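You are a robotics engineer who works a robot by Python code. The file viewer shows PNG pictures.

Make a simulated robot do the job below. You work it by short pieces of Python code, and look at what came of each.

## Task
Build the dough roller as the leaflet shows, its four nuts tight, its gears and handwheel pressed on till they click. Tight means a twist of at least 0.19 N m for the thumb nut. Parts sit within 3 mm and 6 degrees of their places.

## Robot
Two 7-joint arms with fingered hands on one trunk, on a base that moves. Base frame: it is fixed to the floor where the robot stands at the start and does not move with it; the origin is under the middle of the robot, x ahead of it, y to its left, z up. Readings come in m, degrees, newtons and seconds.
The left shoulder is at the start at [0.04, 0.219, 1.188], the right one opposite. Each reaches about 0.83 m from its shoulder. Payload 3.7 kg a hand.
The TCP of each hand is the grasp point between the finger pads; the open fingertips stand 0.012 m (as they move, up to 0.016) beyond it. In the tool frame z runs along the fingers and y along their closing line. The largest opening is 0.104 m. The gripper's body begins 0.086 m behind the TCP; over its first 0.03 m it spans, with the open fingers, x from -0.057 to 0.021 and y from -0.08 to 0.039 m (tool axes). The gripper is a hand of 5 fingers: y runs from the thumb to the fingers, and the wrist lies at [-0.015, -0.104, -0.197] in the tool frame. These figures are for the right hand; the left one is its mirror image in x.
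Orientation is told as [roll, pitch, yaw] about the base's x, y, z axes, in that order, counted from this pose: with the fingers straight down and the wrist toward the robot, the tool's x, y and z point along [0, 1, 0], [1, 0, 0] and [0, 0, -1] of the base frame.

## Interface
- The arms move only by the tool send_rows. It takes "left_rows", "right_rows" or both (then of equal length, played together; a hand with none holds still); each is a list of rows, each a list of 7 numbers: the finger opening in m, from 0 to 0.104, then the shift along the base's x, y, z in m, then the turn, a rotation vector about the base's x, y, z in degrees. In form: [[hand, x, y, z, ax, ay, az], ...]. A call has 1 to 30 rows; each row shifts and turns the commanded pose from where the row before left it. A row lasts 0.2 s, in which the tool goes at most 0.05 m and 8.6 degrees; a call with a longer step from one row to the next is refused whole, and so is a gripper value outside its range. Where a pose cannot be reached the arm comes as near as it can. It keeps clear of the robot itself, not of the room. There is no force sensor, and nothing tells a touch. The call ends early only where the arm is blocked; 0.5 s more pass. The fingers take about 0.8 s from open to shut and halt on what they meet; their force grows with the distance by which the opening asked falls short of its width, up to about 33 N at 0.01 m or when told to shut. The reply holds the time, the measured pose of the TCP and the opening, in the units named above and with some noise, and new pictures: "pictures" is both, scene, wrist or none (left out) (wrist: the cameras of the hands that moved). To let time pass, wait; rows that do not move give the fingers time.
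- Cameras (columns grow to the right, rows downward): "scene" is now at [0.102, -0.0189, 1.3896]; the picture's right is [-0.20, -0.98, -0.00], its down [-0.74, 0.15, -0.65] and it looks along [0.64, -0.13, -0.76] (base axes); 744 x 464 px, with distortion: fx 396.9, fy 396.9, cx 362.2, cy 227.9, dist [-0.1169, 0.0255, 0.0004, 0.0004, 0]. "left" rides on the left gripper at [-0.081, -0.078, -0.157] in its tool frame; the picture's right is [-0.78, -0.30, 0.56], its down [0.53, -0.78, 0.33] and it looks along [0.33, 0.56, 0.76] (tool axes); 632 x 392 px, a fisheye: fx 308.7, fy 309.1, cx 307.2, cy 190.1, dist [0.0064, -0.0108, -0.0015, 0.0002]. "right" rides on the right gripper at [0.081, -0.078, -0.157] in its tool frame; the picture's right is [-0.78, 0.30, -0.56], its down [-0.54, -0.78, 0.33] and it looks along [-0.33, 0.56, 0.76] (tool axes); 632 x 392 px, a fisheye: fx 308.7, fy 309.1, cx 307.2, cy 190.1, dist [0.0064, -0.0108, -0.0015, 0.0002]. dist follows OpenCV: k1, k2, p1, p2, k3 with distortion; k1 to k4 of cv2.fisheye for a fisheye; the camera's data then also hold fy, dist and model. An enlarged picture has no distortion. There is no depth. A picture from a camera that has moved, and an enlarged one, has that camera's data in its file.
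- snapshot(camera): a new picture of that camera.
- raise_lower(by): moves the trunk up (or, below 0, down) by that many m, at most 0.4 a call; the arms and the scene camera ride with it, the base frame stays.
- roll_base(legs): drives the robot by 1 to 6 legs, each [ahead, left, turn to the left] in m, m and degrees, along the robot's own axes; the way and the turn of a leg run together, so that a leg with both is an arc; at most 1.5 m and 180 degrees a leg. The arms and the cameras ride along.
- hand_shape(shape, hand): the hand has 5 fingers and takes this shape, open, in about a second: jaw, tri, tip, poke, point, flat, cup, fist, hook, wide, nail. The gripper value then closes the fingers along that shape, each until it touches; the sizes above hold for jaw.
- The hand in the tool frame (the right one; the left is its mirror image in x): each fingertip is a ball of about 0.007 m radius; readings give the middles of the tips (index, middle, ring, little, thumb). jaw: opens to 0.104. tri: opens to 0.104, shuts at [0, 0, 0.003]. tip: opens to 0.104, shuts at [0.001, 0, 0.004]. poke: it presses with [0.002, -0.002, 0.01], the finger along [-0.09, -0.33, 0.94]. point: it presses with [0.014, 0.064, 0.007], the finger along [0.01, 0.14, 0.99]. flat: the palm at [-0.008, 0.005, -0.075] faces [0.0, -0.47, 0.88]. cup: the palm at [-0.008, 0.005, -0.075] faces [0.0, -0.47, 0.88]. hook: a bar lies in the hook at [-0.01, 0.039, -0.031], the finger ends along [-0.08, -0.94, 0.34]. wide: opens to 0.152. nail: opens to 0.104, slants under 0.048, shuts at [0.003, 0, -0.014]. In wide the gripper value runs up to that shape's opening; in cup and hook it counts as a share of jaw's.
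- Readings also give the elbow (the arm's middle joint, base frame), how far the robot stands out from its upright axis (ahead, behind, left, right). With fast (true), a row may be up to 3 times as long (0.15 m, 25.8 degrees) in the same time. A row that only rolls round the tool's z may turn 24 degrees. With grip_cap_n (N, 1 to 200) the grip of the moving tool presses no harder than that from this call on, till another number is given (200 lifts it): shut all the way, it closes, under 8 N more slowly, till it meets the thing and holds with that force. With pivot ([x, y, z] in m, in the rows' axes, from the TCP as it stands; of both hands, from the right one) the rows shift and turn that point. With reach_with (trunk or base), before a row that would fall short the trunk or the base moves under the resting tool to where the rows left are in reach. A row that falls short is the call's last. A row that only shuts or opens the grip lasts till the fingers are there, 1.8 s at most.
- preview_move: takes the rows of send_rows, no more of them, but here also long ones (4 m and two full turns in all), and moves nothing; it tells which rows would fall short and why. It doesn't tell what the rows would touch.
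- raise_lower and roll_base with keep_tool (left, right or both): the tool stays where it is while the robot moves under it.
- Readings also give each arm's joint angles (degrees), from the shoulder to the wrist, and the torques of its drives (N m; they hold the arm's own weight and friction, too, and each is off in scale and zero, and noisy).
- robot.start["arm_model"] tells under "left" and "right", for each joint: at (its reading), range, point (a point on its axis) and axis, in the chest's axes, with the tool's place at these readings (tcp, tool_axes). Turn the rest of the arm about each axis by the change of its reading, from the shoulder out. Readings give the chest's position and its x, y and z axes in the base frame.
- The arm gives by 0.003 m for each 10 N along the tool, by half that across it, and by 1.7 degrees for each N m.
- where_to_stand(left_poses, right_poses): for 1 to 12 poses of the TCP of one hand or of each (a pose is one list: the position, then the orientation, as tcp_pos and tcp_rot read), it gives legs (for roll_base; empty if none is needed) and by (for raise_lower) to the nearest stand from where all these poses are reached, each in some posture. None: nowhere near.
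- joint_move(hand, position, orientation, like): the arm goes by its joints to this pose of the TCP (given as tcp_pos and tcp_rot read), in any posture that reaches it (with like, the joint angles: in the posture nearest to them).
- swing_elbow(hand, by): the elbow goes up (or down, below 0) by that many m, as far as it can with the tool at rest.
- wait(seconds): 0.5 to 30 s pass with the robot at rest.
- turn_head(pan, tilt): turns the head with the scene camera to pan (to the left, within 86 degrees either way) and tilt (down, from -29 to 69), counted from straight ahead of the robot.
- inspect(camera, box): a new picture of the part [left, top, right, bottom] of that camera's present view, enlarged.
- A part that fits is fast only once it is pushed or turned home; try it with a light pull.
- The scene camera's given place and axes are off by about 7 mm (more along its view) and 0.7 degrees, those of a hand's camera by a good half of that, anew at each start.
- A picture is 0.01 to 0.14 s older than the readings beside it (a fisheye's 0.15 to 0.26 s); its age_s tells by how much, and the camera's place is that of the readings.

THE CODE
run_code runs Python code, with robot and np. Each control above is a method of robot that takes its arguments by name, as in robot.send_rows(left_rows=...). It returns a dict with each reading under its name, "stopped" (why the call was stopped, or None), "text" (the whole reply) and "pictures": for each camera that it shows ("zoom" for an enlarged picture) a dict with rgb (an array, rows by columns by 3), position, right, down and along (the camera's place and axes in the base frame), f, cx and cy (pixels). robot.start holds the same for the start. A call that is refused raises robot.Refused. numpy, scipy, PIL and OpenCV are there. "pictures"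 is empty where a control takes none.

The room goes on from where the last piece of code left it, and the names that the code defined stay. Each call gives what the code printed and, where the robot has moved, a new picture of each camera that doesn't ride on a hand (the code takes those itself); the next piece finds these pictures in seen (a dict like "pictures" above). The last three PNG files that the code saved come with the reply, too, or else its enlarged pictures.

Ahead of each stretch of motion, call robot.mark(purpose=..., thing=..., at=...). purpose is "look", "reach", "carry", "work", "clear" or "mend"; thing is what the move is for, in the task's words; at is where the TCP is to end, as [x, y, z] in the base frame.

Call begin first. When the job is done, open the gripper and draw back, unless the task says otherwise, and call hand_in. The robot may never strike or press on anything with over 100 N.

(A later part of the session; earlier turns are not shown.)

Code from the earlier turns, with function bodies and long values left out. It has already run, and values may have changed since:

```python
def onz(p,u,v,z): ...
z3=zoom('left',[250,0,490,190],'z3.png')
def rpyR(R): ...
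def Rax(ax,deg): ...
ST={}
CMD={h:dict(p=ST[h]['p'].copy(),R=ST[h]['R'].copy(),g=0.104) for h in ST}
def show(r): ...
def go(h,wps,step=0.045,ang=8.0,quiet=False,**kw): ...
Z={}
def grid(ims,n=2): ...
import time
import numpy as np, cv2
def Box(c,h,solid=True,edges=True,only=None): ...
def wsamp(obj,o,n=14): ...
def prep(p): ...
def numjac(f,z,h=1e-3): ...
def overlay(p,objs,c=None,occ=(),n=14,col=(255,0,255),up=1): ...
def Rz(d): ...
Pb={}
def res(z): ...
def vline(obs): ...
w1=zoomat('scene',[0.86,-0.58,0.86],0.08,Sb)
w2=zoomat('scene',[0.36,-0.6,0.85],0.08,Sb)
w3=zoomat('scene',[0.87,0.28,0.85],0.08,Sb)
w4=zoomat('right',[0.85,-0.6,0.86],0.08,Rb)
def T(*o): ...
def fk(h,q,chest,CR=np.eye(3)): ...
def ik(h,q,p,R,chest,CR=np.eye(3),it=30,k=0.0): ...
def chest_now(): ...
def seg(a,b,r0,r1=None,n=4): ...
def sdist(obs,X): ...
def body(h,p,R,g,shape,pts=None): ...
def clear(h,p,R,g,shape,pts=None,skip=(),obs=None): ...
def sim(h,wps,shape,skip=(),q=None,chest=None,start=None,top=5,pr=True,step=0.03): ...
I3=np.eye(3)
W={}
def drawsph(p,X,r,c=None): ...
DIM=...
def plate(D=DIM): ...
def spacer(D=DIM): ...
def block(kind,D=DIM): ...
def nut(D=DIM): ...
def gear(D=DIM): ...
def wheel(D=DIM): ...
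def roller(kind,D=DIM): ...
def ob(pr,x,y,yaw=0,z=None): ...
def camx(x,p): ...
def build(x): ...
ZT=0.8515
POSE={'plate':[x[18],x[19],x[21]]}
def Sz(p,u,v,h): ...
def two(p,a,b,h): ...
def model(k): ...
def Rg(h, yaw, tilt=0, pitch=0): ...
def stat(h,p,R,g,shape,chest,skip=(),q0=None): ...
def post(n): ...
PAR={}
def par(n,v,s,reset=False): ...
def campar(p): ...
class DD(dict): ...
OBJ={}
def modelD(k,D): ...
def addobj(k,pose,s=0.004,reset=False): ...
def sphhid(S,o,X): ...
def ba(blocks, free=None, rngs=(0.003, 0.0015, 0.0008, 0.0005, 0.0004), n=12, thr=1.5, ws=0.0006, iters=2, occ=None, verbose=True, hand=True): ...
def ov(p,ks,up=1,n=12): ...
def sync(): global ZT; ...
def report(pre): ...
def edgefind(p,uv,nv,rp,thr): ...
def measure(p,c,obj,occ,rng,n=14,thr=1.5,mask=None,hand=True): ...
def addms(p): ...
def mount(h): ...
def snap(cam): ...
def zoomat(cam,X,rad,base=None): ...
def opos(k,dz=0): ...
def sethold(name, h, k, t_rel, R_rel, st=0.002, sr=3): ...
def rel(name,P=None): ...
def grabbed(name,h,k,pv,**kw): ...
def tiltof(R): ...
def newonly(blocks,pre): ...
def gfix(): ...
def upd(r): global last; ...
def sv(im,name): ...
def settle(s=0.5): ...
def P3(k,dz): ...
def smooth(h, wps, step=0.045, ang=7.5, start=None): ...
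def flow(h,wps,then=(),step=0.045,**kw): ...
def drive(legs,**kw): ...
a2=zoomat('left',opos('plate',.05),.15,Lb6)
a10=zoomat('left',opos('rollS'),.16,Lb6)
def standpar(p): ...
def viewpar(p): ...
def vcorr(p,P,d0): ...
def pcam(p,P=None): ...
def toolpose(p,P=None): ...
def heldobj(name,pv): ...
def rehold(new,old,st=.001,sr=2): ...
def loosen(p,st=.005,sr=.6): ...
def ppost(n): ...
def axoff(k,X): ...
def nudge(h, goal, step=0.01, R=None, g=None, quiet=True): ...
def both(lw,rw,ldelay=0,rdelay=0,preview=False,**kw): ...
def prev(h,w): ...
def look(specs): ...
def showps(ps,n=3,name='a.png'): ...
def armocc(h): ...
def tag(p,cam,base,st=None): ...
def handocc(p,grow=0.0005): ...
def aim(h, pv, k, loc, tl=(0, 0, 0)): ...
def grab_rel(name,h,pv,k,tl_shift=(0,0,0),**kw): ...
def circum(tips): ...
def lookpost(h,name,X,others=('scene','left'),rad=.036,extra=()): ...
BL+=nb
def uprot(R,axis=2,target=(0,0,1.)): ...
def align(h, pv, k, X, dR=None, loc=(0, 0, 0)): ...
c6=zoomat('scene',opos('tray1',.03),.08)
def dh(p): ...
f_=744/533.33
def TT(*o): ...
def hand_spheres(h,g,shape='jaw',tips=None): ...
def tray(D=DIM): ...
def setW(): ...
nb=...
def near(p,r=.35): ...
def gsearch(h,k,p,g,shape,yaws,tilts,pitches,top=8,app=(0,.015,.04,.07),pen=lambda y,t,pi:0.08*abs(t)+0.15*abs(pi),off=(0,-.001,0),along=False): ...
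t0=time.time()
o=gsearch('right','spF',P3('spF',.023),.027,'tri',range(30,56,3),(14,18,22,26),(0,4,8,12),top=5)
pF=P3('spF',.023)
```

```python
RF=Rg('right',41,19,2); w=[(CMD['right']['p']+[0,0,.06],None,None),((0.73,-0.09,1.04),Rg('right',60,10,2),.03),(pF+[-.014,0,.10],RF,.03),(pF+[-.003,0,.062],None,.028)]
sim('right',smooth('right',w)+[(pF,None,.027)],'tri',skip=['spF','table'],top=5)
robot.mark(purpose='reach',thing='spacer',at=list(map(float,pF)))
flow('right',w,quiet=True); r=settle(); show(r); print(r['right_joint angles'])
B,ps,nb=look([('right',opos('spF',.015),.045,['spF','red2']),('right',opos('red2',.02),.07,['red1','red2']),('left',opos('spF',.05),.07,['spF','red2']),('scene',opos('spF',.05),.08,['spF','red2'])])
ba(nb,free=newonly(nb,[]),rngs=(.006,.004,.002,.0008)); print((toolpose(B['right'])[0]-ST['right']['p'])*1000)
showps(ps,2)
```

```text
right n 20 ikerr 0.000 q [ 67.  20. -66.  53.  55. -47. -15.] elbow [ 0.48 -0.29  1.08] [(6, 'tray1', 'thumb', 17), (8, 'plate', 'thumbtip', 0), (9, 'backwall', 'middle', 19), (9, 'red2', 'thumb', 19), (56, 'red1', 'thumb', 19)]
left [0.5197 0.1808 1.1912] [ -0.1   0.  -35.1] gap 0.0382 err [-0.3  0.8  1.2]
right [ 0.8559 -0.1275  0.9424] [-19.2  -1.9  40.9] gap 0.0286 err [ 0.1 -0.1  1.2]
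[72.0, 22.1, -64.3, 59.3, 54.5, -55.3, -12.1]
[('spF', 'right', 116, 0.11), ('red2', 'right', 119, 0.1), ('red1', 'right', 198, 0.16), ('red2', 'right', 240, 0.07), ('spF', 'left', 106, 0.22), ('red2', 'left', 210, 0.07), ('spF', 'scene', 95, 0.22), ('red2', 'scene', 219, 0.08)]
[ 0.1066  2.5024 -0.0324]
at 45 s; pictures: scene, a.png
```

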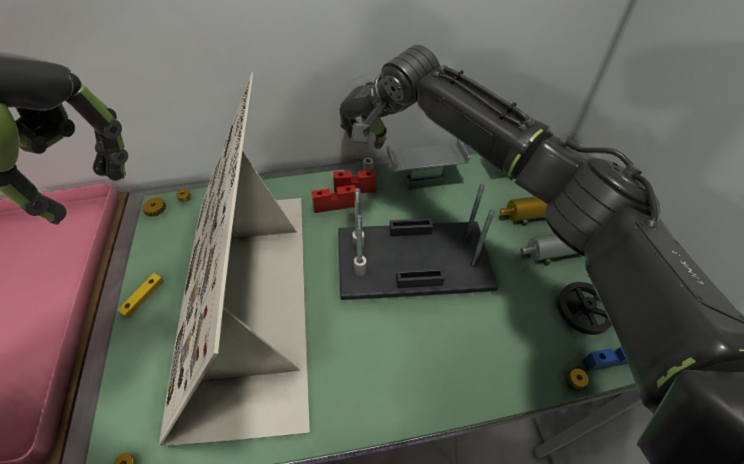

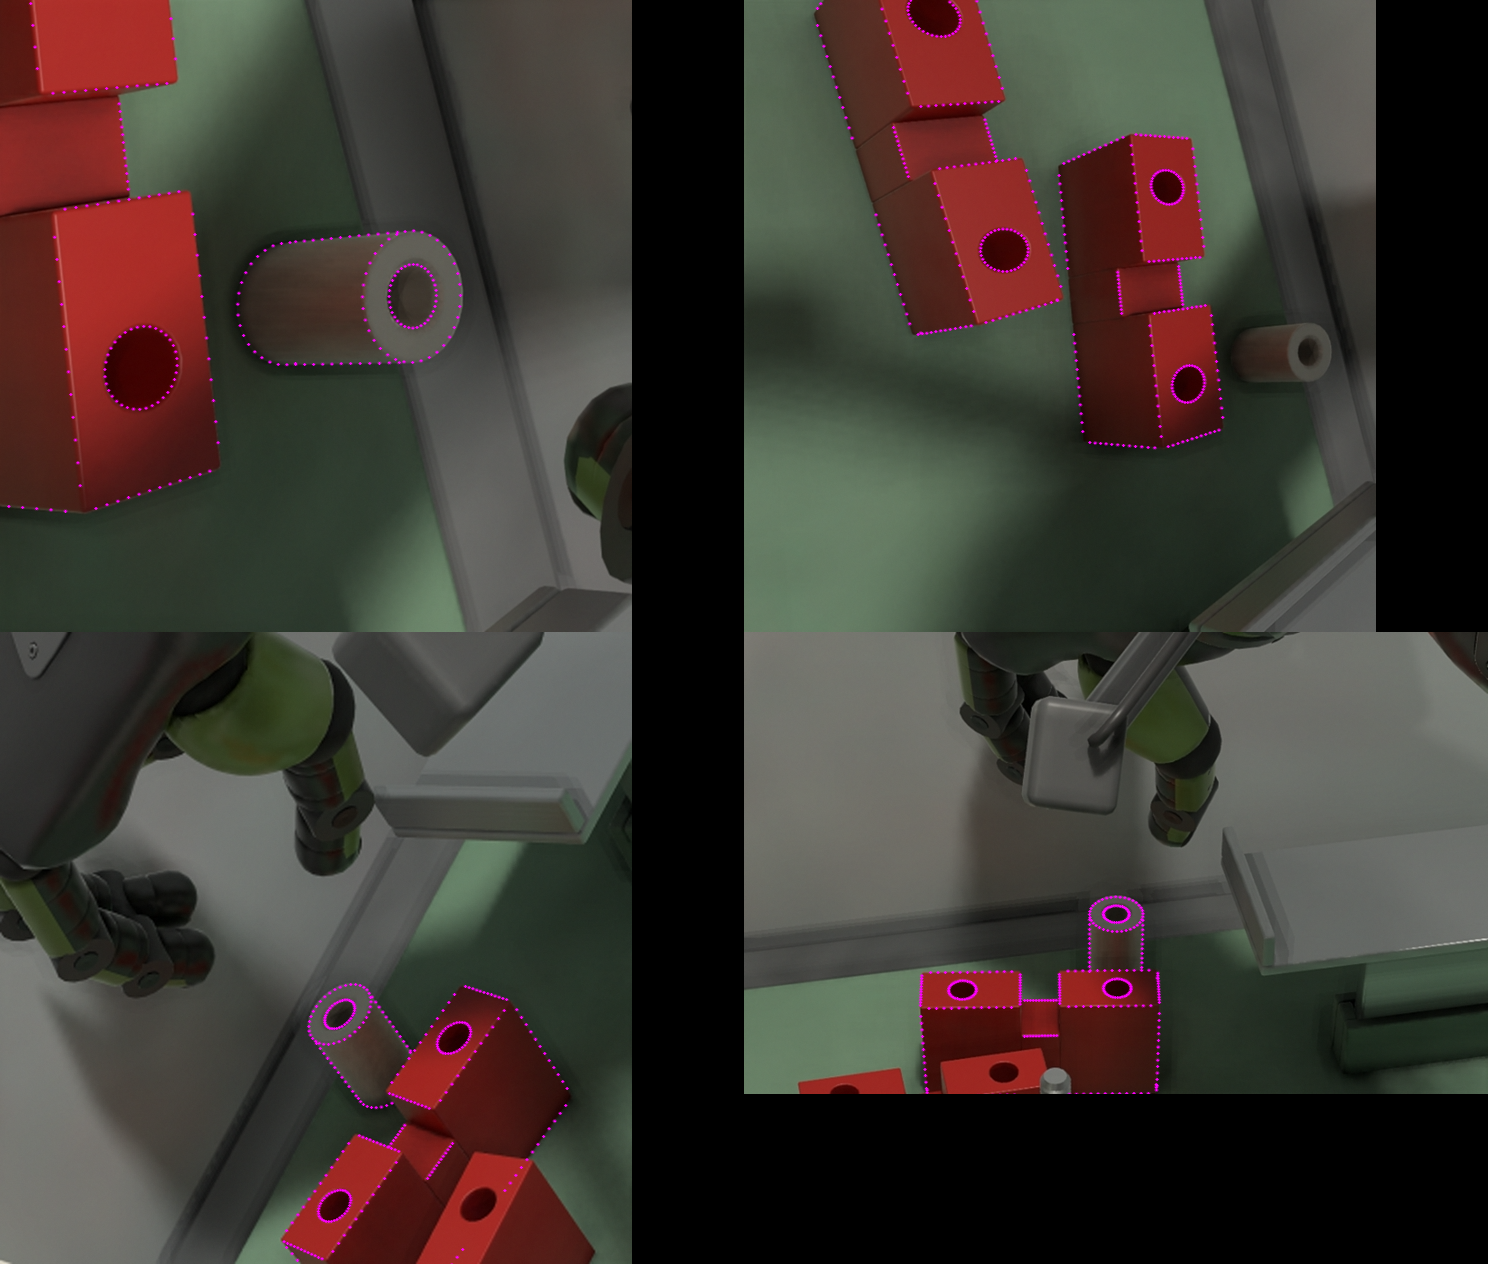

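```python
BL+=nb
def toread(h,goal): return CMD[h]['p']+np.array(goal)-ST[h]['p']
goal=aim('right',B['right'],'spF',[0,0,.0185],[0,-.001,.0045]); c=toread('right',goal); print(goal-ST['right']['p'])
go('right',[(c+[0,0,.035],None,None,.015),(c,None,None,.012)],quiet=True); r=settle(); print((goal-ST['right']['p'])*1000)
B,ps,nb=look([('right',opos('spF',.015),.04,['spF','red2']),('left',opos('spF',.04),.06,['spF','red2'])])
ba(nb,free=newonly(nb,[]),rngs=(.004,.002,.0008)); print('to go',(aim('right',B['right'],'spF',[0,0,.0185],[0,-.001,.0045])-ST['right']['p'])*1000)
showps(ps,2)
```

```text
[ 0.0025 -0.0008 -0.0634]
[-0.6256  0.1399 -1.5731]
[('spF', 'right', 96, 0.15), ('red2', 'right', 121, 0.1), ('spF', 'left', 101, 0.17), ('red2', 'left', 219, 0.09)]
to go [ 1.0164 -1.3813 -0.1533]
at 47 s; pictures: scene, a.png
```

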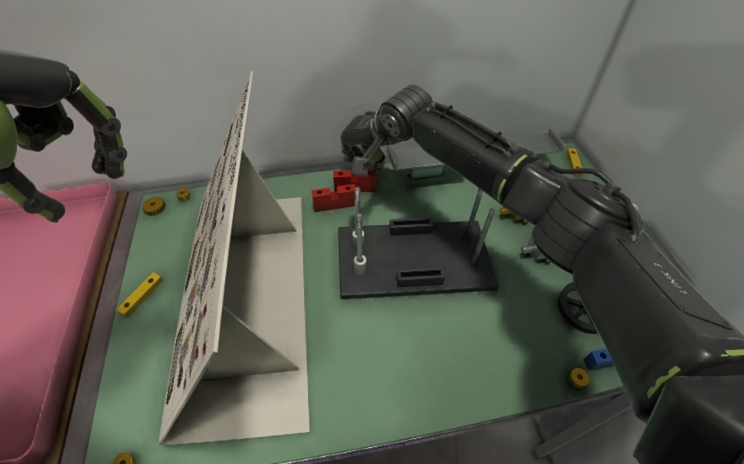

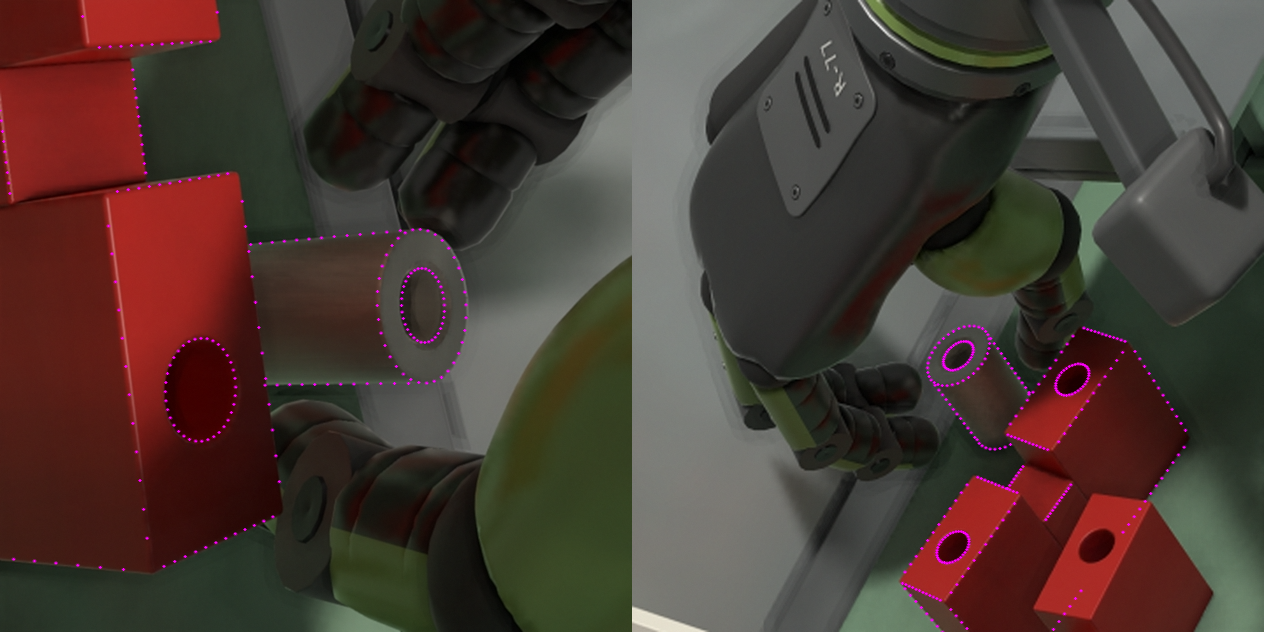

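```python
goal=aim('right',B['right'],'spF',[0,0,.0185],[0,-.001,.0045])
go('right',[(toread('right',goal),None,None)],quiet=True)
tp,tR=toolpose(B['right']); Rrel=tR.T@OBJ['spF'][0](PAR)[2]
robot.mark(purpose='carry',thing='spacer',at=list(map(float,ppost('FR')+[0,0,-.025])))
r=go('right',[(None,None,0.0)],grip_cap_n=8,quiet=True); print(r['right_fingertips'],r['right_finger_gap'])
cc,rad=circum(r['right_fingertips']); print(cc,rad)
sethold('h3','right','spF',np.array([cc[0],cc[1]-.0003,.0045])-Rrel@[0,0,.0185],Rrel,.002,5); t_,R_=rel('h3')
R2=Rg('right',50,19,2); tgt=ppost('FR')+[0,0,.011]-R2@t_
w=[(CMD['right']['p']+[-.002,0,.07],None,None),((0.83,-0.14,1.02),None,None),((0.70,-0.22,1.06),R2,None),(tgt+[.003,.002,.015],None,None),(tgt,None,None)]
q,end,o,_=sim('right',smooth('right',w),'tri',skip=['spF','table'])
if o[0][0]>3 and rad>0.012:
    flow('right',w,quiet=True); r=settle(); show(r); print(circum(r['right_fingertips']),r['right_fingertips'])
    pv,k,ps,nb=lookpost('right','h3',ppost('FR')); print(rel('h3')[0]*1000,axoff(k,ppost('FR'))); showps(ps)
```

```text
[[0.0088, 0.0121, 0.0039], [-0.008, 0.0058, 0.0048], [-0.0257, -0.008, -0.055], [-0.0357, -0.0092, -0.0626], [0.0001, -0.0172, 0.0028]] 0.0098
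[ 0.0047 -0.0026] 0.01528528537672806
right n 18 ikerr 0.000 q [ 66.  69. -54. 115.  76. -64. -12.] elbow [ 0.31 -0.49  1.15] [(11, 'backwall', 'little', 0), (12, 'tray1', 'thumb', 0), (20, 'plate', 'camera', 0), (23, 'red2', 'thumb', 0), (68, 'red1', 'thumb', 0)]
left [0.5177 0.1807 1.1913] [  0.    0.  -35.1] gap 0.0382 err [-2.3  0.7  1.3]
right [ 0.6418 -0.2542  1.0392] [-19.1  -2.1  49.7] gap 0.0076 err [-1.3 -0.5  2.5]
(array([ 0.0032, -0.0008]), np.float64(0.013406452292629302)) [[0.0078, 0.0118, 0.0038], [-0.0085, 0.0058, 0.003], [-0.025, -0.0044, -0.0656], [-0.0375, -0.0046, -0.0701], [0.0004, -0.0139, 0.0028]]
[('h3@52.5', 'right', 108, 0.19), ('plate', 'right', 46, 0.25), ('plate', 'right', 385, 0.25), ('h3@52.5', 'scene', 109, 0.18), ('plate', 'scene', 42, 0.16), ('plate', 'scene', 438, 0.15), ('h3@52.5', 'left', 63, 0.11), ('plate', 'left', 50, 0.16), ('plate', 'left', 366, 0.21)]
[ 5.6582 -1.6757 21.3272] (array([ 2.2506, -0.0119, 14.9631]), array([-4.7358,  3.7995]))
at 52 s; pictures: scene, a.png
```

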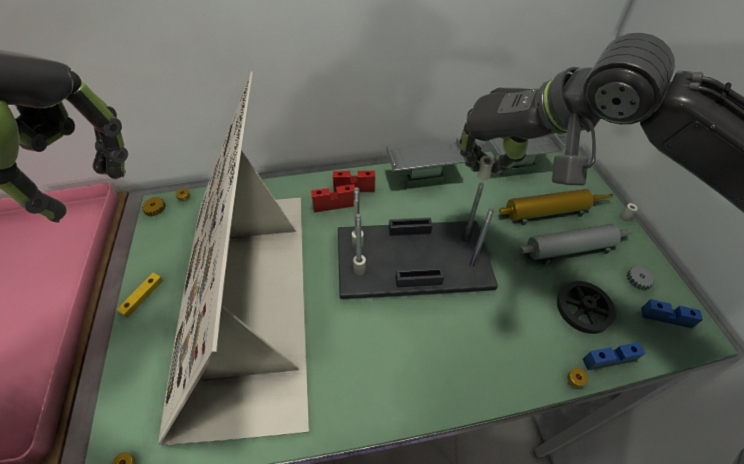

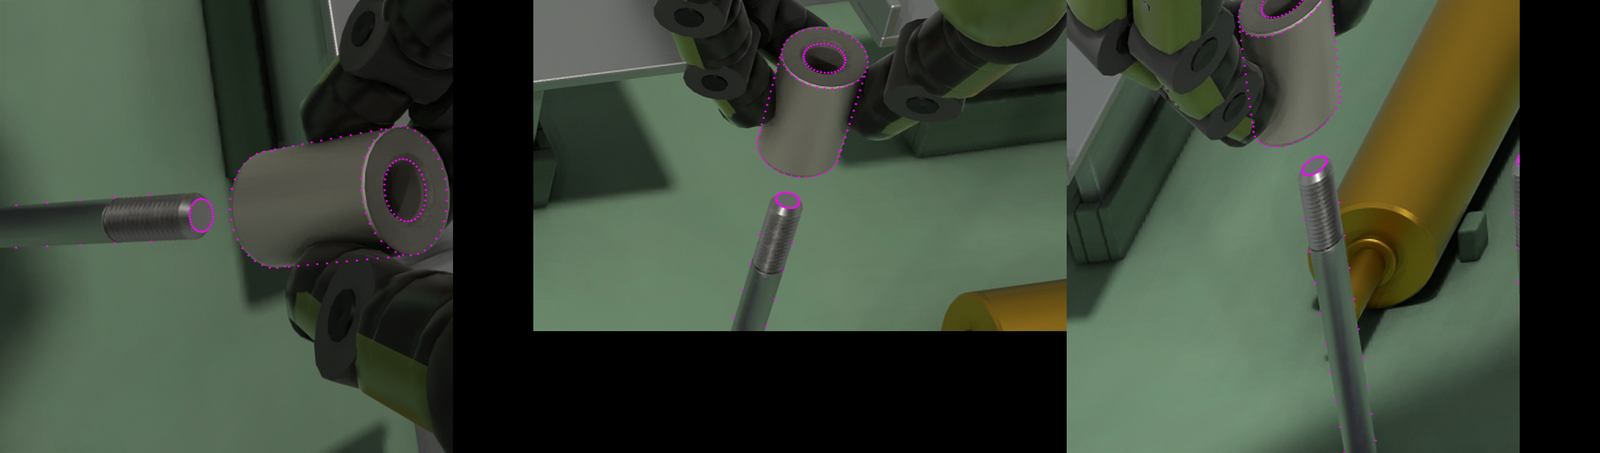

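```python
BL+=nb
p0,R0_,g0=align('right',pv,k,ppost('FR'))
go('right',[(p0+[0,0,.005],R0_,None,.006)],quiet=True); r=settle()
rehold('h3b','h3'); pv,k,ps,nb=lookpost('right','h3b',ppost('FR')); off,tl=axoff(k,ppost('FR')); print(off,tl)
def thread(h,name,pv,k,X,depth=.009,dR=None,rad=.036,loc=(0,0,0)):
    p0,R0_,g0=align(h,pv,k,X,dR,loc)
    go(h,[(p0+[0,0,.003],R0_,None,.004),(p0+[0,0,-depth],None,None,.004)],quiet=True); r=settle(); print('reading to seat line',(g0-ST[h]['p'])*1000,r[h+'_finger_gap'])
    rehold(name+'i',name,.001,2); pv2,k2,ps,nb=lookpost(h,name+'i',X,others=('scene',),rad=rad); print('after',axoff(k2,X),'slip',(rel(name+'i')[0]-rel(name)[0])*1000); showps(ps,2)
    return p0,g0,pv2,k2
if np.hypot(*tl)<3 and np.hypot(*off[:2])<3: p0,g0,pv2,k2=thread('right','h3b',pv,k,ppost('FR'))
else: showps(ps)
```

```text
[('h3b@53.7', 'right', 107, 0.17), ('plate', 'right', 9, 0.2), ('plate', 'right', 363, 0.26), ('h3b@53.7', 'scene', 109, 0.18), ('plate', 'scene', 14, 0.13), ('plate', 'scene', 416, 0.14), ('h3b@53.7', 'left', 99, 0.14), ('plate', 'left', 39, 0.17), ('plate', 'left', 355, 0.21)]
[-0.6147 -0.537   5.7119] [0.0324 0.3101]
reading to seat line [-0.4978  0.0167  8.4899] 0.0085
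[('h3bi@55.5', 'right', 105, 0.21), ('plate', 'right', 8, 0.19), ('plate', 'right', 360, 0.22), ('h3bi@55.5', 'scene', 108, 0.22), ('plate', 'scene', 6, 0.13), ('plate', 'scene', 395, 0.14)]
after (array([-0.1958,  0.6156, -9.4767]), array([ 2.0571, -0.1149])) slip [ 0.1992 -0.4197 -0.3404]
at 55 s; pictures: scene, a.png
```

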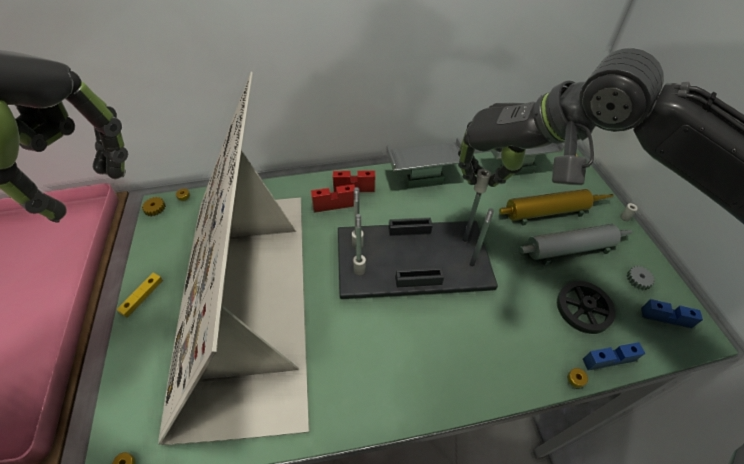

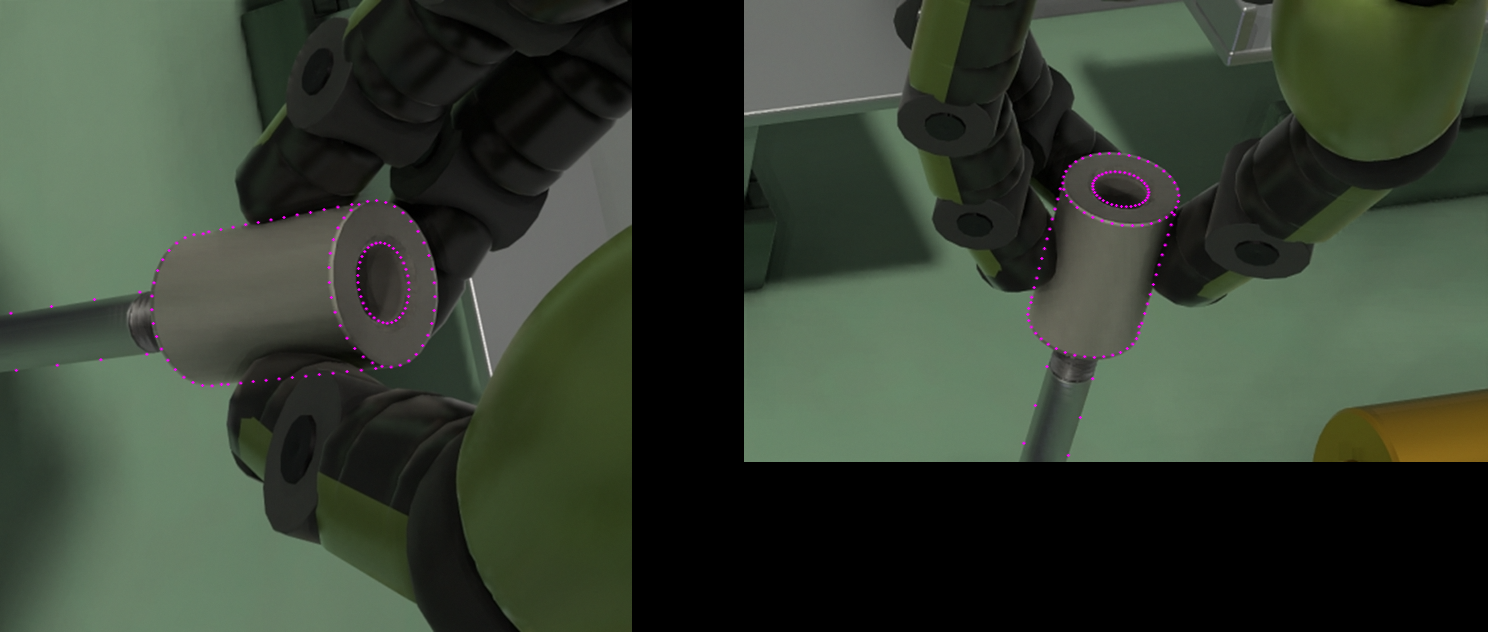

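```python
print([clear('right',g0+[0,0,-d],CMD['right']['R'],.028,'tri',obs={'p':W['plate']})[0] for d in(.03,.04,.05)])
r=go('right',[(p0+[-.0005,0,-.042],None,None,.011)],quiet=True)
robot.mark(purpose='clear',thing='spacer',at=list(map(float,g0+[0,0,.03])))
r=go('right',[(None,None,.028)],quiet=True); r=settle()
POSE['spF']=list(ppost('FR')[:2])+[0,ZT+DIM['T']]
B,ps,nb=look([('scene',ppost('FR')+[0,0,-.06],.08,['plate']),('scene',opos('spR',.015),.06,['spR','rollG','rollS'])]); ba(nb,free=newonly(nb,[]),rngs=(.004,.002,.0008)); showps(ps,2); sync()
pR=P3('spR',.023)
o=gsearch('right','spR',pR,.028,'tri',range(-45,51,5),(15,20,25,30,35),(0,5,10),top=10)
```

```text
[(9, 'p', 'thumbtip'), (9, 'p', 'thumbtip'), (9, 'p', 'thumbtip')]
[('plate', 'scene', 175, 0.1), ('spR', 'scene', 116, 0.17), ('rollG', 'scene', 110, 0.31), ('rollS', 'scene', 77, 0.2)]
(10.1, -35, 30, 10, (14, 'rightwall', 'middle'), 8)
(9.8, -35, 30, 5, (13, 'rightwall', 'middle'), 9)
(9.7, -35, 35, 10, (14, 'rollG', 'index'), 8)
(9.6, -35, 30, 0, (12, 'rightwall', 'little'), 7)
(9.5, -30, 25, 10, (13, 'rightwall', 'little'), 8)
(9.5, -35, 25, 10, (13, 'rightwall', 'middle'), 8)
(8.7, -40, 35, 10, (13, 'rightwall', 'middle'), 8)
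(8.4, -35, 35, 5, (12, 'rollG', 'index'), 9)
(8.4, -40, 35, 5, (12, 'rightwall', 'middle'), 9)
(8.2, -40, 35, 0, (11, 'rightwall', 'middle'), 7)
at 59 s; pictures: scene, a.png
```

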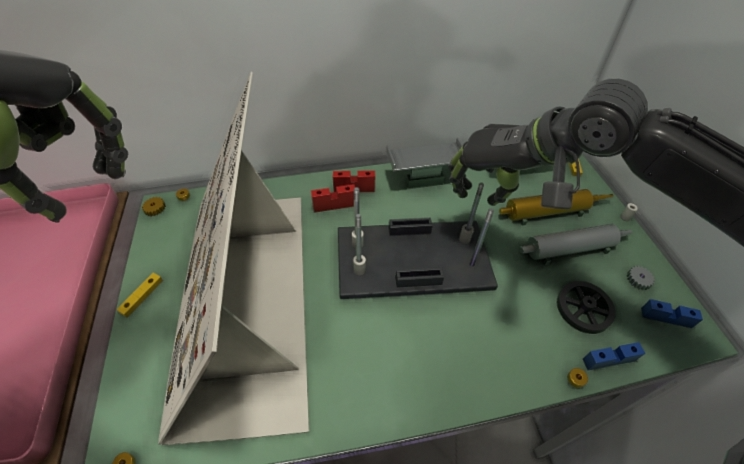

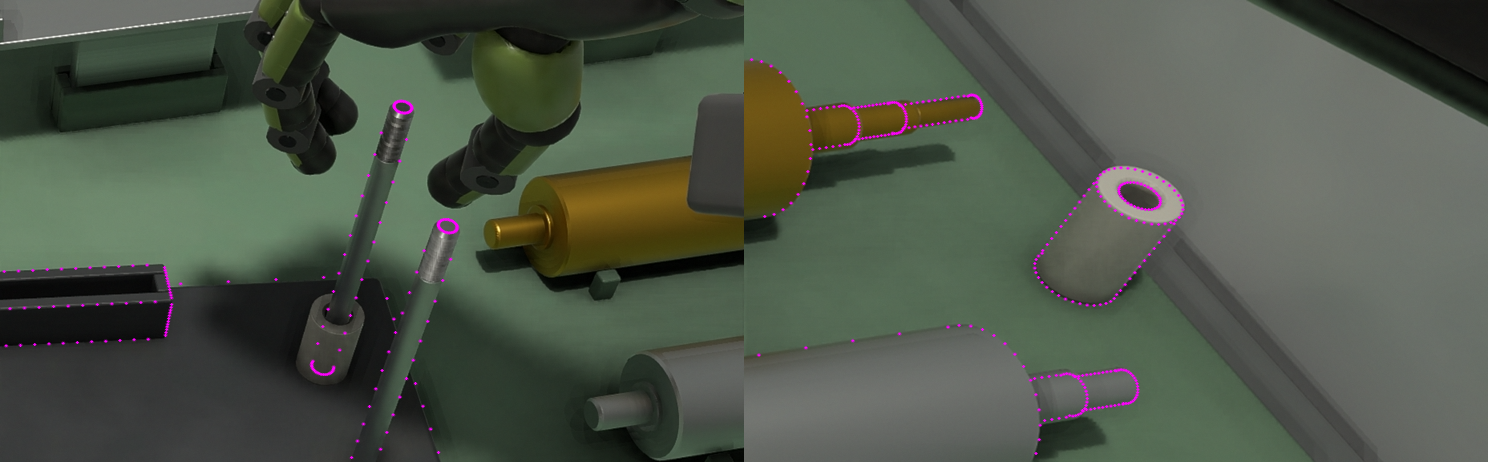

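```python
for (y,t,pi) in[(-32,23,7),(-30,20,10),(-30,25,10)]:
    RR=Rg('right',y,t,pi); w=[(CMD['right']['p']+[0,0,.055],None,None),((0.66,-0.40,1.06),Rg('right',10,18,4),.03),(pR+[0,.02,.11],RR,.03),(pR+[0,.003,.06],None,.028)]
    print(y,t,pi); q,end,_,_=sim('right',smooth('right',w)+[(pR,None,.028)],'tri',skip=['spR','table'],top=5); print(prev('right',smooth('right',w)+[(pR,None,.027)]))
    for pn,y2 in(('NR',-20),('NR',40),('NR',70)):
        print('    ',pn,y2,end=' '); R3=Rg('right',y2,t-5,pi); sim('right',smooth('right',[(pR+[0,0.01,.1],None,.01),(ppost(pn)+[0,-.04,.06],R3,None),(ppost(pn)+[0,0,.03],None,None)],start=end),'tri',skip=['spR','table'],top=2,q=q,start=end)
        print('       ',[clear('right',ppost(pn)+[0,0,-d],R3,.028,'tri',obs={'p':W['plate']})[0] for d in(.01,.02,.03)])
```

```text
-32 23 7
right n 30 ikerr 0.000 q [ 50.  72. -64.  83.  30. -62.  53.] elbow [ 0.28 -0.49  1.13] [(8, 'plate', 'thumbtip', 0), (10, 'rightwall', 'little', 29), (13, 'rollG', 'index', 29), (16, 'rollS', 'thumb', 29), (86, 'yelR', 'index', 29)]
every row is in reach
     NR -20 right n 22 ikerr 0.000 q [  82.   52.  -77.  130.   44. -115.   78.] elbow [ 0.4  -0.44  1.17] [(11, 'rightwall', 'little', 0), (19, 'plate', 'thumbtip', 21)]
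        [(8, 'p', 'index'), (6, 'p', 'index'), (3, 'p', 'middle')]
     NR 40 right n 27 ikerr 0.000 q [ 62.  79. -55. 132.  65. -59.  12.] elbow [ 0.26 -0.51  1.17] [(11, 'rightwall', 'little', 0), (19, 'plate', 'thumbtip', 26)]
        [(9, 'p', 'thumbtip'), (9, 'p', 'thumbtip'), (9, 'p', 'thumbtip')]
     NR 70 right n 34 ikerr 0.000 q [ 63.  81. -56. 119. 102. -52. -42.] elbow [ 0.26 -0.51  1.17] [(11, 'rightwall', 'little', 0), (19, 'plate', 'thumbtip', 33)]
        [(9, 'p', 'thumbtip'), (9, 'p', 'thumbtip'), (9, 'p', 'thumbtip')]
-30 20 10
right n 30 ikerr 0.000 q [ 48.  76. -64.  85.  28. -56.  57.] elbow [ 0.27 -0.5   1.13] [(8, 'plate', 'thumbtip', 0), (9, 'rightwall', 'little', 29), (13, 'rollG', 'index', 29), (15, 'rollS', 'thumb', 29), (85, 'gearS', 'thumb', 29)]
every row is in reach
     NR -20 right n 22 ikerr 0.000 q [  76.   54.  -71.  133.   39. -115.   77.] elbow [ 0.39 -0.44  1.15] [(10, 'rightwall', 'little', 0), (19, 'plate', 'thumbtip', 21)]
        [(8, 'p', 'index'), (7, 'p', 'index'), (6, 'p', 'middle')]
     NR 40 right n 25 ikerr 0.000 q [ 60.  82. -55. 131.  68. -52.  11.] elbow [ 0.25 -0.51  1.17] [(10, 'rightwall', 'little', 0), (19, 'plate', 'thumbtip', 24)]
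        [(8, 'p', 'thumbtip'), (8, 'p', 'thumbtip'), (8, 'p', 'thumbtip')]
     NR 70 right n 33 ikerr 0.000 q [ 62.  81. -57. 116. 108. -51. -46.] elbow [ 0.25 -0.51  1.17] [(10, 'rightwall', 'little', 0), (19, 'plate', 'thumbtip', 32)]
        [(8, 'p', 'thumbtip'), (8, 'p', 'thumbtip'), (8, 'p', 'thumbtip')]
-30 25 10
right n 30 ikerr 0.000 q [ 49.  73. -65.  85.  25. -61.  57.] elbow [ 0.28 -0.5   1.13] [(8, 'plate', 'thumbtip', 0), (13, 'rightwall', 'little', 29), (13, 'rollG', 'index', 29), (15, 'rollS', 'thumb', 29), (86, 'gearS', 'thumb', 29)]
every row is in reach
     NR -20 right n 22 ikerr 0.000 q [  88.   52.  -85.  131.   43. -115.   81.] elbow [ 0.4  -0.43  1.18] [(14, 'rightwall', 'little', 0), (19, 'plate', 'thumbtip', 21)]
        [(8, 'p', 'index'), (7, 'p', 'index'), (5, 'p', 'middle')]
     NR 40 right n 25 ikerr 0.000 q [ 60.  81. -56. 134.  60. -54.  15.] elbow [ 0.25 -0.51  1.17] [(14, 'rightwall', 'little', 0), (19, 'plate', 'thumbtip', 24)]
        [(8, 'p', 'thumbtip'), (8, 'p', 'thumbtip'), (8, 'p', 'thumbtip')]
     NR 70 right n 33 ikerr 0.000 q [ 62.  83. -58. 120. 104. -46. -45.] elbow [ 0.24 -0.51  1.18] [(15, 'rightwall', 'little', 0), (19, 'plate', 'thumbtip', 32)]
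        [(8, 'p', 'thumbtip'), (8, 'p', 'thumbtip'), (8, 'p', 'thumbtip')]
at 59 s; pictures: scene
```

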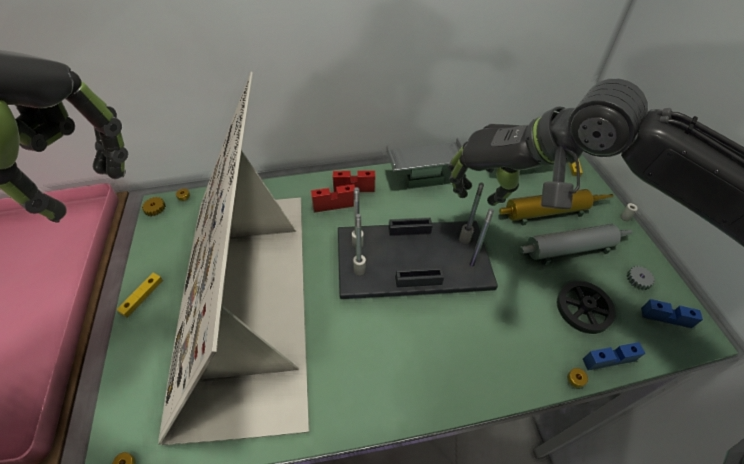

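```python
RR=Rg('right',-32,23,6); w=[(CMD['right']['p']+[0,0,.055],None,None),((0.66,-0.40,1.06),Rg('right',10,18,4),.03),(pR+[0,.022,.11],RR,.03),(pR+[0,.005,.055],None,.028)]
robot.mark(purpose='reach',thing='spacer',at=list(map(float,pR)))
flow('right',w,quiet=True); r=settle(); show(r); print(r['right_joint angles'],r['right_elbow'],r['stands out'])
B,ps,nb=look([('right',opos('spR',.015),.05,['spR']),('right',opos('rollS')+[.04,-.07,0],.07,['rollG','rollS']),('scene',opos('spR',.04),.07,['spR']),('left',opos('spR',.04),.07,['spR'])])
ba(nb,free=newonly(nb,['spR']),rngs=(.006,.004,.002,.0008)); print((toolpose(B['right'])[0]-ST['right']['p'])*1000); report(['spR'])
showps(ps,2)
```

```text
left [0.5188 0.1814 1.1914] [  0.    0.  -35.1] gap 0.0382 err [-1.2  1.4  1.4]
right [ 0.6386 -0.5869  0.936 ] [-23.1  -5.9 -32. ] gap 0.028 err [-1.2  0.2  1.8]
[58.1, 75.7, -64.3, 87.8, 35.4, -69.7, 47.3] [0.2736, -0.5024, 1.1452] [0.542, 0.327, 0.55, 0.646]
Traceback (most recent call last):
  File "code57", line 5, in <module>
    B,ps,nb=look([('right',opos('spR',.015),.05,['spR']),('right',opos('rollS')+[.04,-.07,0],.07,['rollG','rollS']),('scene',opos('spR',.04),.07,['spR']),('left',opos('spR',.04),.07,['spR'])])
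            ~~~~^^^^^^^^^^^^^^^^^^^^^^^^^^^^^^^^^^^^^^^^^^^^^^^^^^^^^^^^^^^^^^^^^^^^^^^^^^^^^^^^^^^^^^^^^^^^^^^^^^^^^^^^^^^^^^^^^^^^^^^^^^^^^^^^^^^^^^^^^^^^^^^^^^^^^^^^^^^^^^^^^^^^^^^^^^^^^^^^
  File "code41", line 6, in look
    p=zoomat(cam,X,rad,B[cam]); p['ks']=ks; ps.append(p); nb+=[(p,k) for k in ks]
  File "code23", line 23, in zoomat
    p=_zoomat0(cam,X,rad,base); p['shape']=dict(SHAPE); return p
Refused: -18 is not a number from 0 to 392
at 63 s; pictures: scene, 293_zoom.png, 294_zoom.png, 296_zoom.png
```

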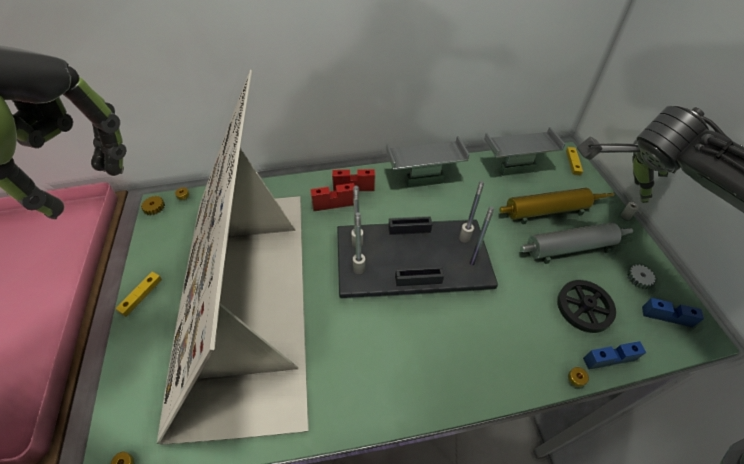

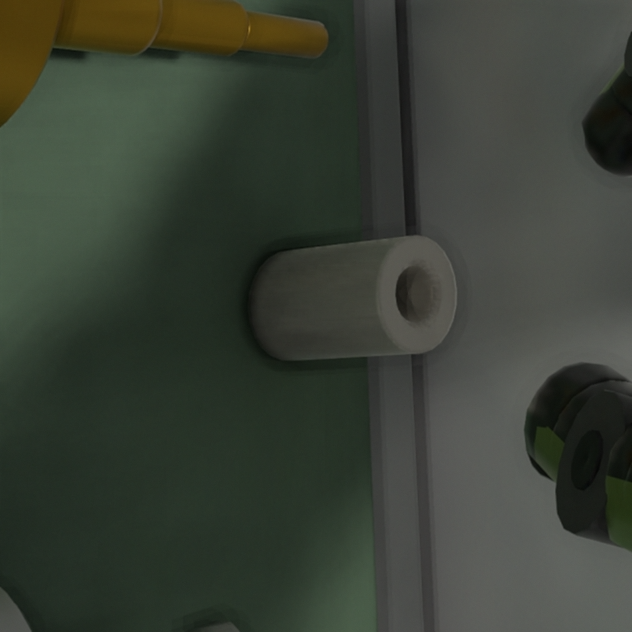

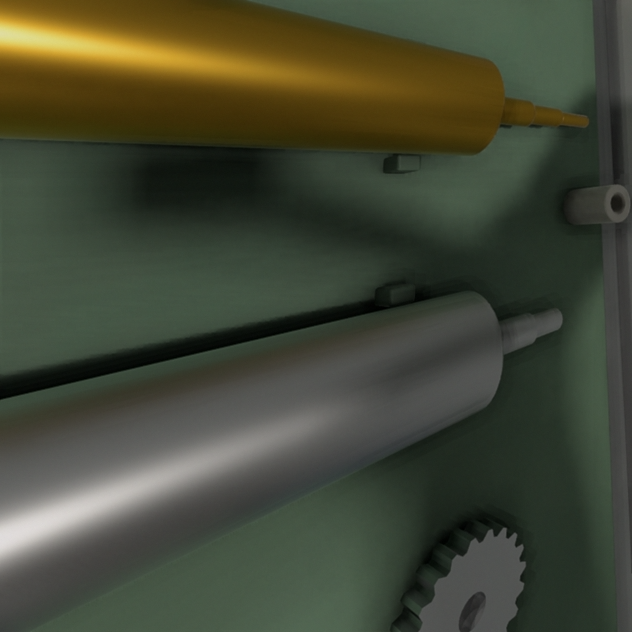

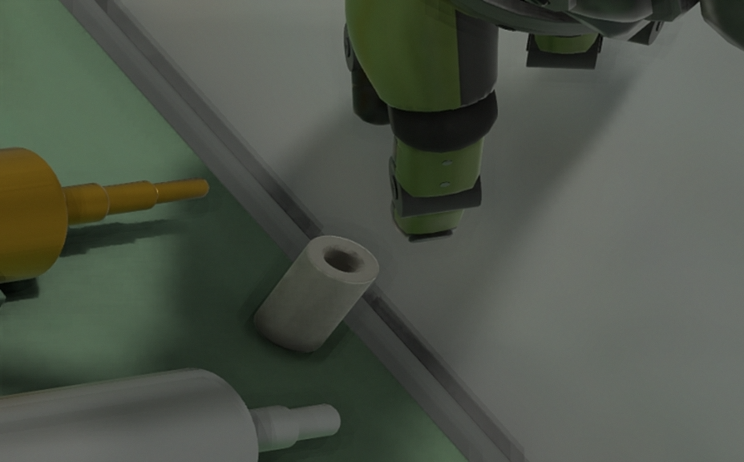

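```python
B,ps,nb=look([('right',opos('spR',.015),.05,['spR']),('scene',opos('spR',.04),.07,['spR']),('scene',opos('plate',.05),.1,['plate'])])
ba(nb,free=newonly(nb,['spR']),rngs=(.006,.004,.002,.0008)); print((toolpose(B['right'])[0]-ST['right']['p'])*1000); report(['spR']); sync()
pc=pcam(ps[0]); print('table edge',onz(pc,405,100,.844),onz(pc,425,500,.844),onz(pc,415,100,.844),'mat',onz(pc,358,100,ZT),onz(pc,374,500,ZT))
goal=aim('right',B['right'],'spR',[0,0,.018],[-.0005,-.001,.0045]); c=toread('right',goal); print(goal-ST['right']['p'])
go('right',[(c+[0,.001,.03],None,None,.015),(c,None,None,.012)],quiet=True); r=settle(); print((goal-ST['right']['p'])*1000,r['stands out'])
B,ps,nb=look([('right',opos('spR',.015),.04,['spR']),('scene',opos('spR',.03),.05,['spR'])])
ba(nb,free=newonly(nb,[]),rngs=(.004,.002,.0008)); print('to go',(aim('right',B['right'],'spR',[0,0,.018],[-.0005,-.001,.0045])-ST['right']['p'])*1000)
showps(ps,2)
```

```text
[('spR', 'right', 117, 0.14), ('spR', 'scene', 117, 0.15), ('plate', 'scene', 569, 0.16)]
[ 1.9126  1.6863 -0.7552]
{'spR.x': (639.49, 0.43), 'spR.y': (-591.96, 0.41), 'spR.a': (0.0, 0.0)}
table edge [ 0.6806 -0.6379  0.844 ] [ 0.5978 -0.6375  0.844 ] [ 0.6807 -0.6411  0.844 ] mat [ 0.6772 -0.6109  0.8562] [ 0.603  -0.6104  0.8562]
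[ 0.0006 -0.0052 -0.057 ]
[ 0.1481 -1.6719 -0.0034] [0.544, 0.327, 0.55, 0.65]
[('spR', 'right', 115, 0.2), ('spR', 'scene', 21, 0.22)]
to go [-0.8299 -0.8964 -0.2512]
at 65 s; pictures: scene, a.png
```

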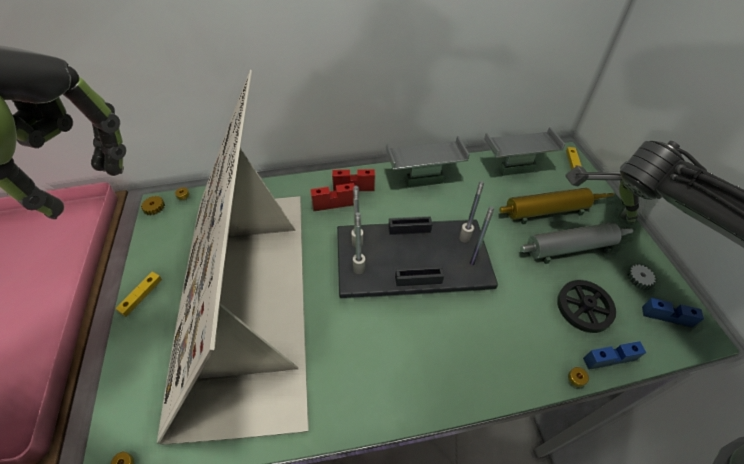

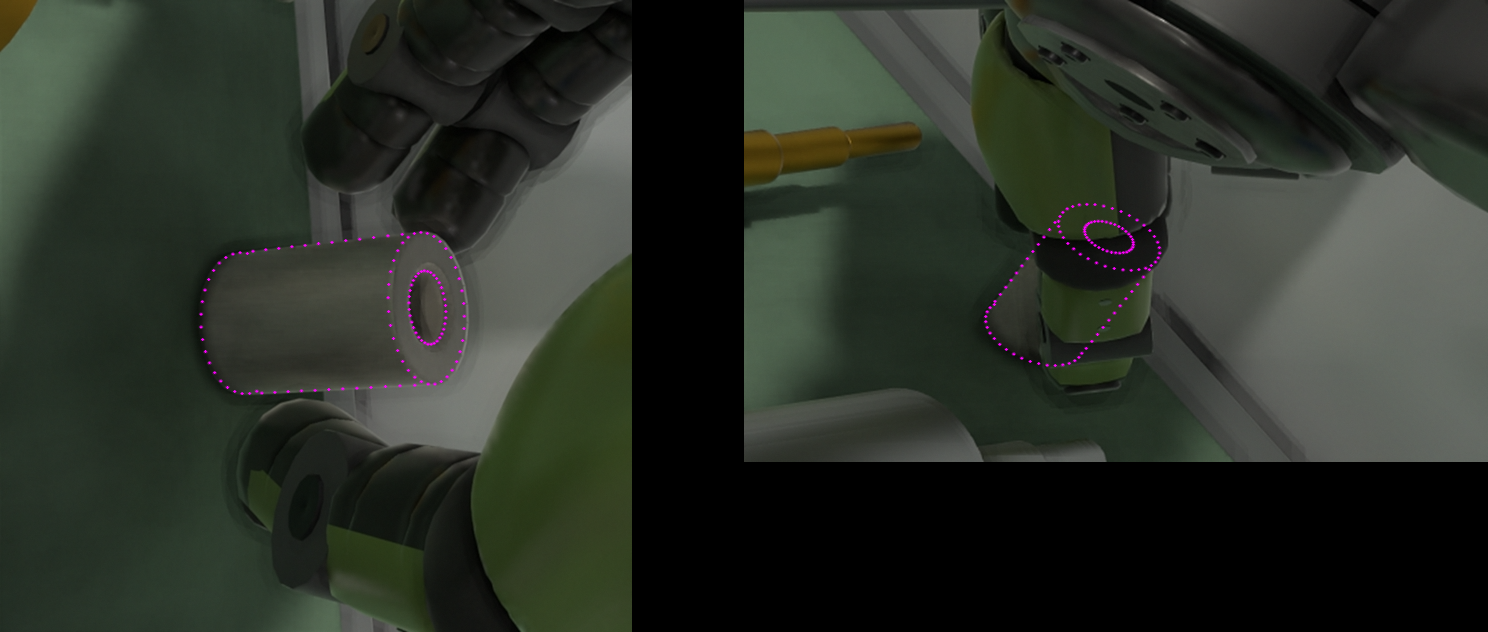

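```python
tp,tR=toolpose(B['right']); Rrel=tR.T@OBJ['spR'][0](PAR)[2]
robot.mark(purpose='carry',thing='spacer',at=list(map(float,ppost('NR')+[0,0,-.025])))
r=go('right',[(None,None,0.0)],grip_cap_n=8,quiet=True); print(r['right_fingertips'],r['right_finger_gap'])
cc,rad=circum(r['right_fingertips']); print(cc,rad)
Rrel=Rax('y',-5)@Rrel; print(Rrel[:,2])
sethold('h4','right','spR',np.array([cc[0]-.001,cc[1],.0035])-Rrel@[0,0,.018],Rrel,.002,6); t_,R_=rel('h4')
R2=Rg('right',35,23,6); R2=uprot(R2@R_)@R2; print(rpyR(R2)); tgt=ppost('NR')+[0,0,.011]-R2@t_
w=[(CMD['right']['p']+[0,.008,.06],None,None),((0.63,-0.53,1.02),Rg('right',-20,21,6),None),((0.60,-0.32,1.06),R2,None),(tgt+[0,-.004,.015],None,None),(tgt,None,None)]
q,end,o,_=sim('right',smooth('right',w),'tri',skip=['spR','table']); t=prev('right',smooth('right',w)); print(t)
if o[0][0]>3 and rad>0.012 and t.startswith('every'):
    flow('right',w,quiet=True); r=settle(); show(r); print(circum(r['right_fingertips']),r['right_fingertips'])
    pv,k,ps,nb=lookpost('right','h4',ppost('NR')); print(rel('h4')[0]*1000,axoff(k,ppost('NR'))); showps(ps)
```

```text
[[0.0085, 0.0128, 0.003], [-0.0097, 0.009, 0.0041], [-0.0248, -0.0072, -0.057], [-0.0357, -0.0077, -0.0631], [-0.0001, -0.0127, 0.0034]] 0.01
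[0.0015 0.001 ] 0.013759815053631465
[-0.3067  0.1011 -0.9464]
[-17.953   -5.8022  34.4808]
right n 26 ikerr 0.000 q [ 66.  77. -57. 133.  61. -65.  20.] elbow [ 0.28 -0.5   1.16] [(12, 'rightwall', 'little', 0), (21, 'plate', 'indextip', 25), (24, 'rollG', 'index', 0), (37, 'rollS', 'thumb', 0), (98, 'yelR', 'index', 0)]
every row is in reach
left [0.5188 0.1821 1.1913] [  0.    0.  -35.1] gap 0.0382 err [-1.2  2.1  1.3]
right [ 0.5863 -0.2465  1.0369] [-17.9  -5.8  34.4] gap 0.0079 err [0.5 0.7 3.2]
(array([0.0013, 0.0009]), np.float64(0.01366047237306483)) [[0.0078, 0.0129, 0.0036], [-0.0097, 0.009, 0.0041], [-0.0243, -0.0041, -0.0666], [-0.0371, -0.0049, -0.0699], [-0.0001, -0.0127, 0.0034]]
[('h4@71.0', 'right', 108, 0.13), ('plate', 'right', 63, 0.18), ('plate', 'right', 354, 0.23), ('h4@71.0', 'scene', 107, 0.17), ('plate', 'scene', 57, 0.16), ('plate', 'scene', 413, 0.16), ('h4@71.0', 'left', 78, 0.14), ('plate', 'left', 95, 0.23), ('plate', 'left', 375, 0.18)]
[ 5.0907 -0.8425 20.3826] (array([-0.5678,  2.3927, 12.8318]), array([-2.1693,  2.1222]))
at 71 s; pictures: scene, a.png
```

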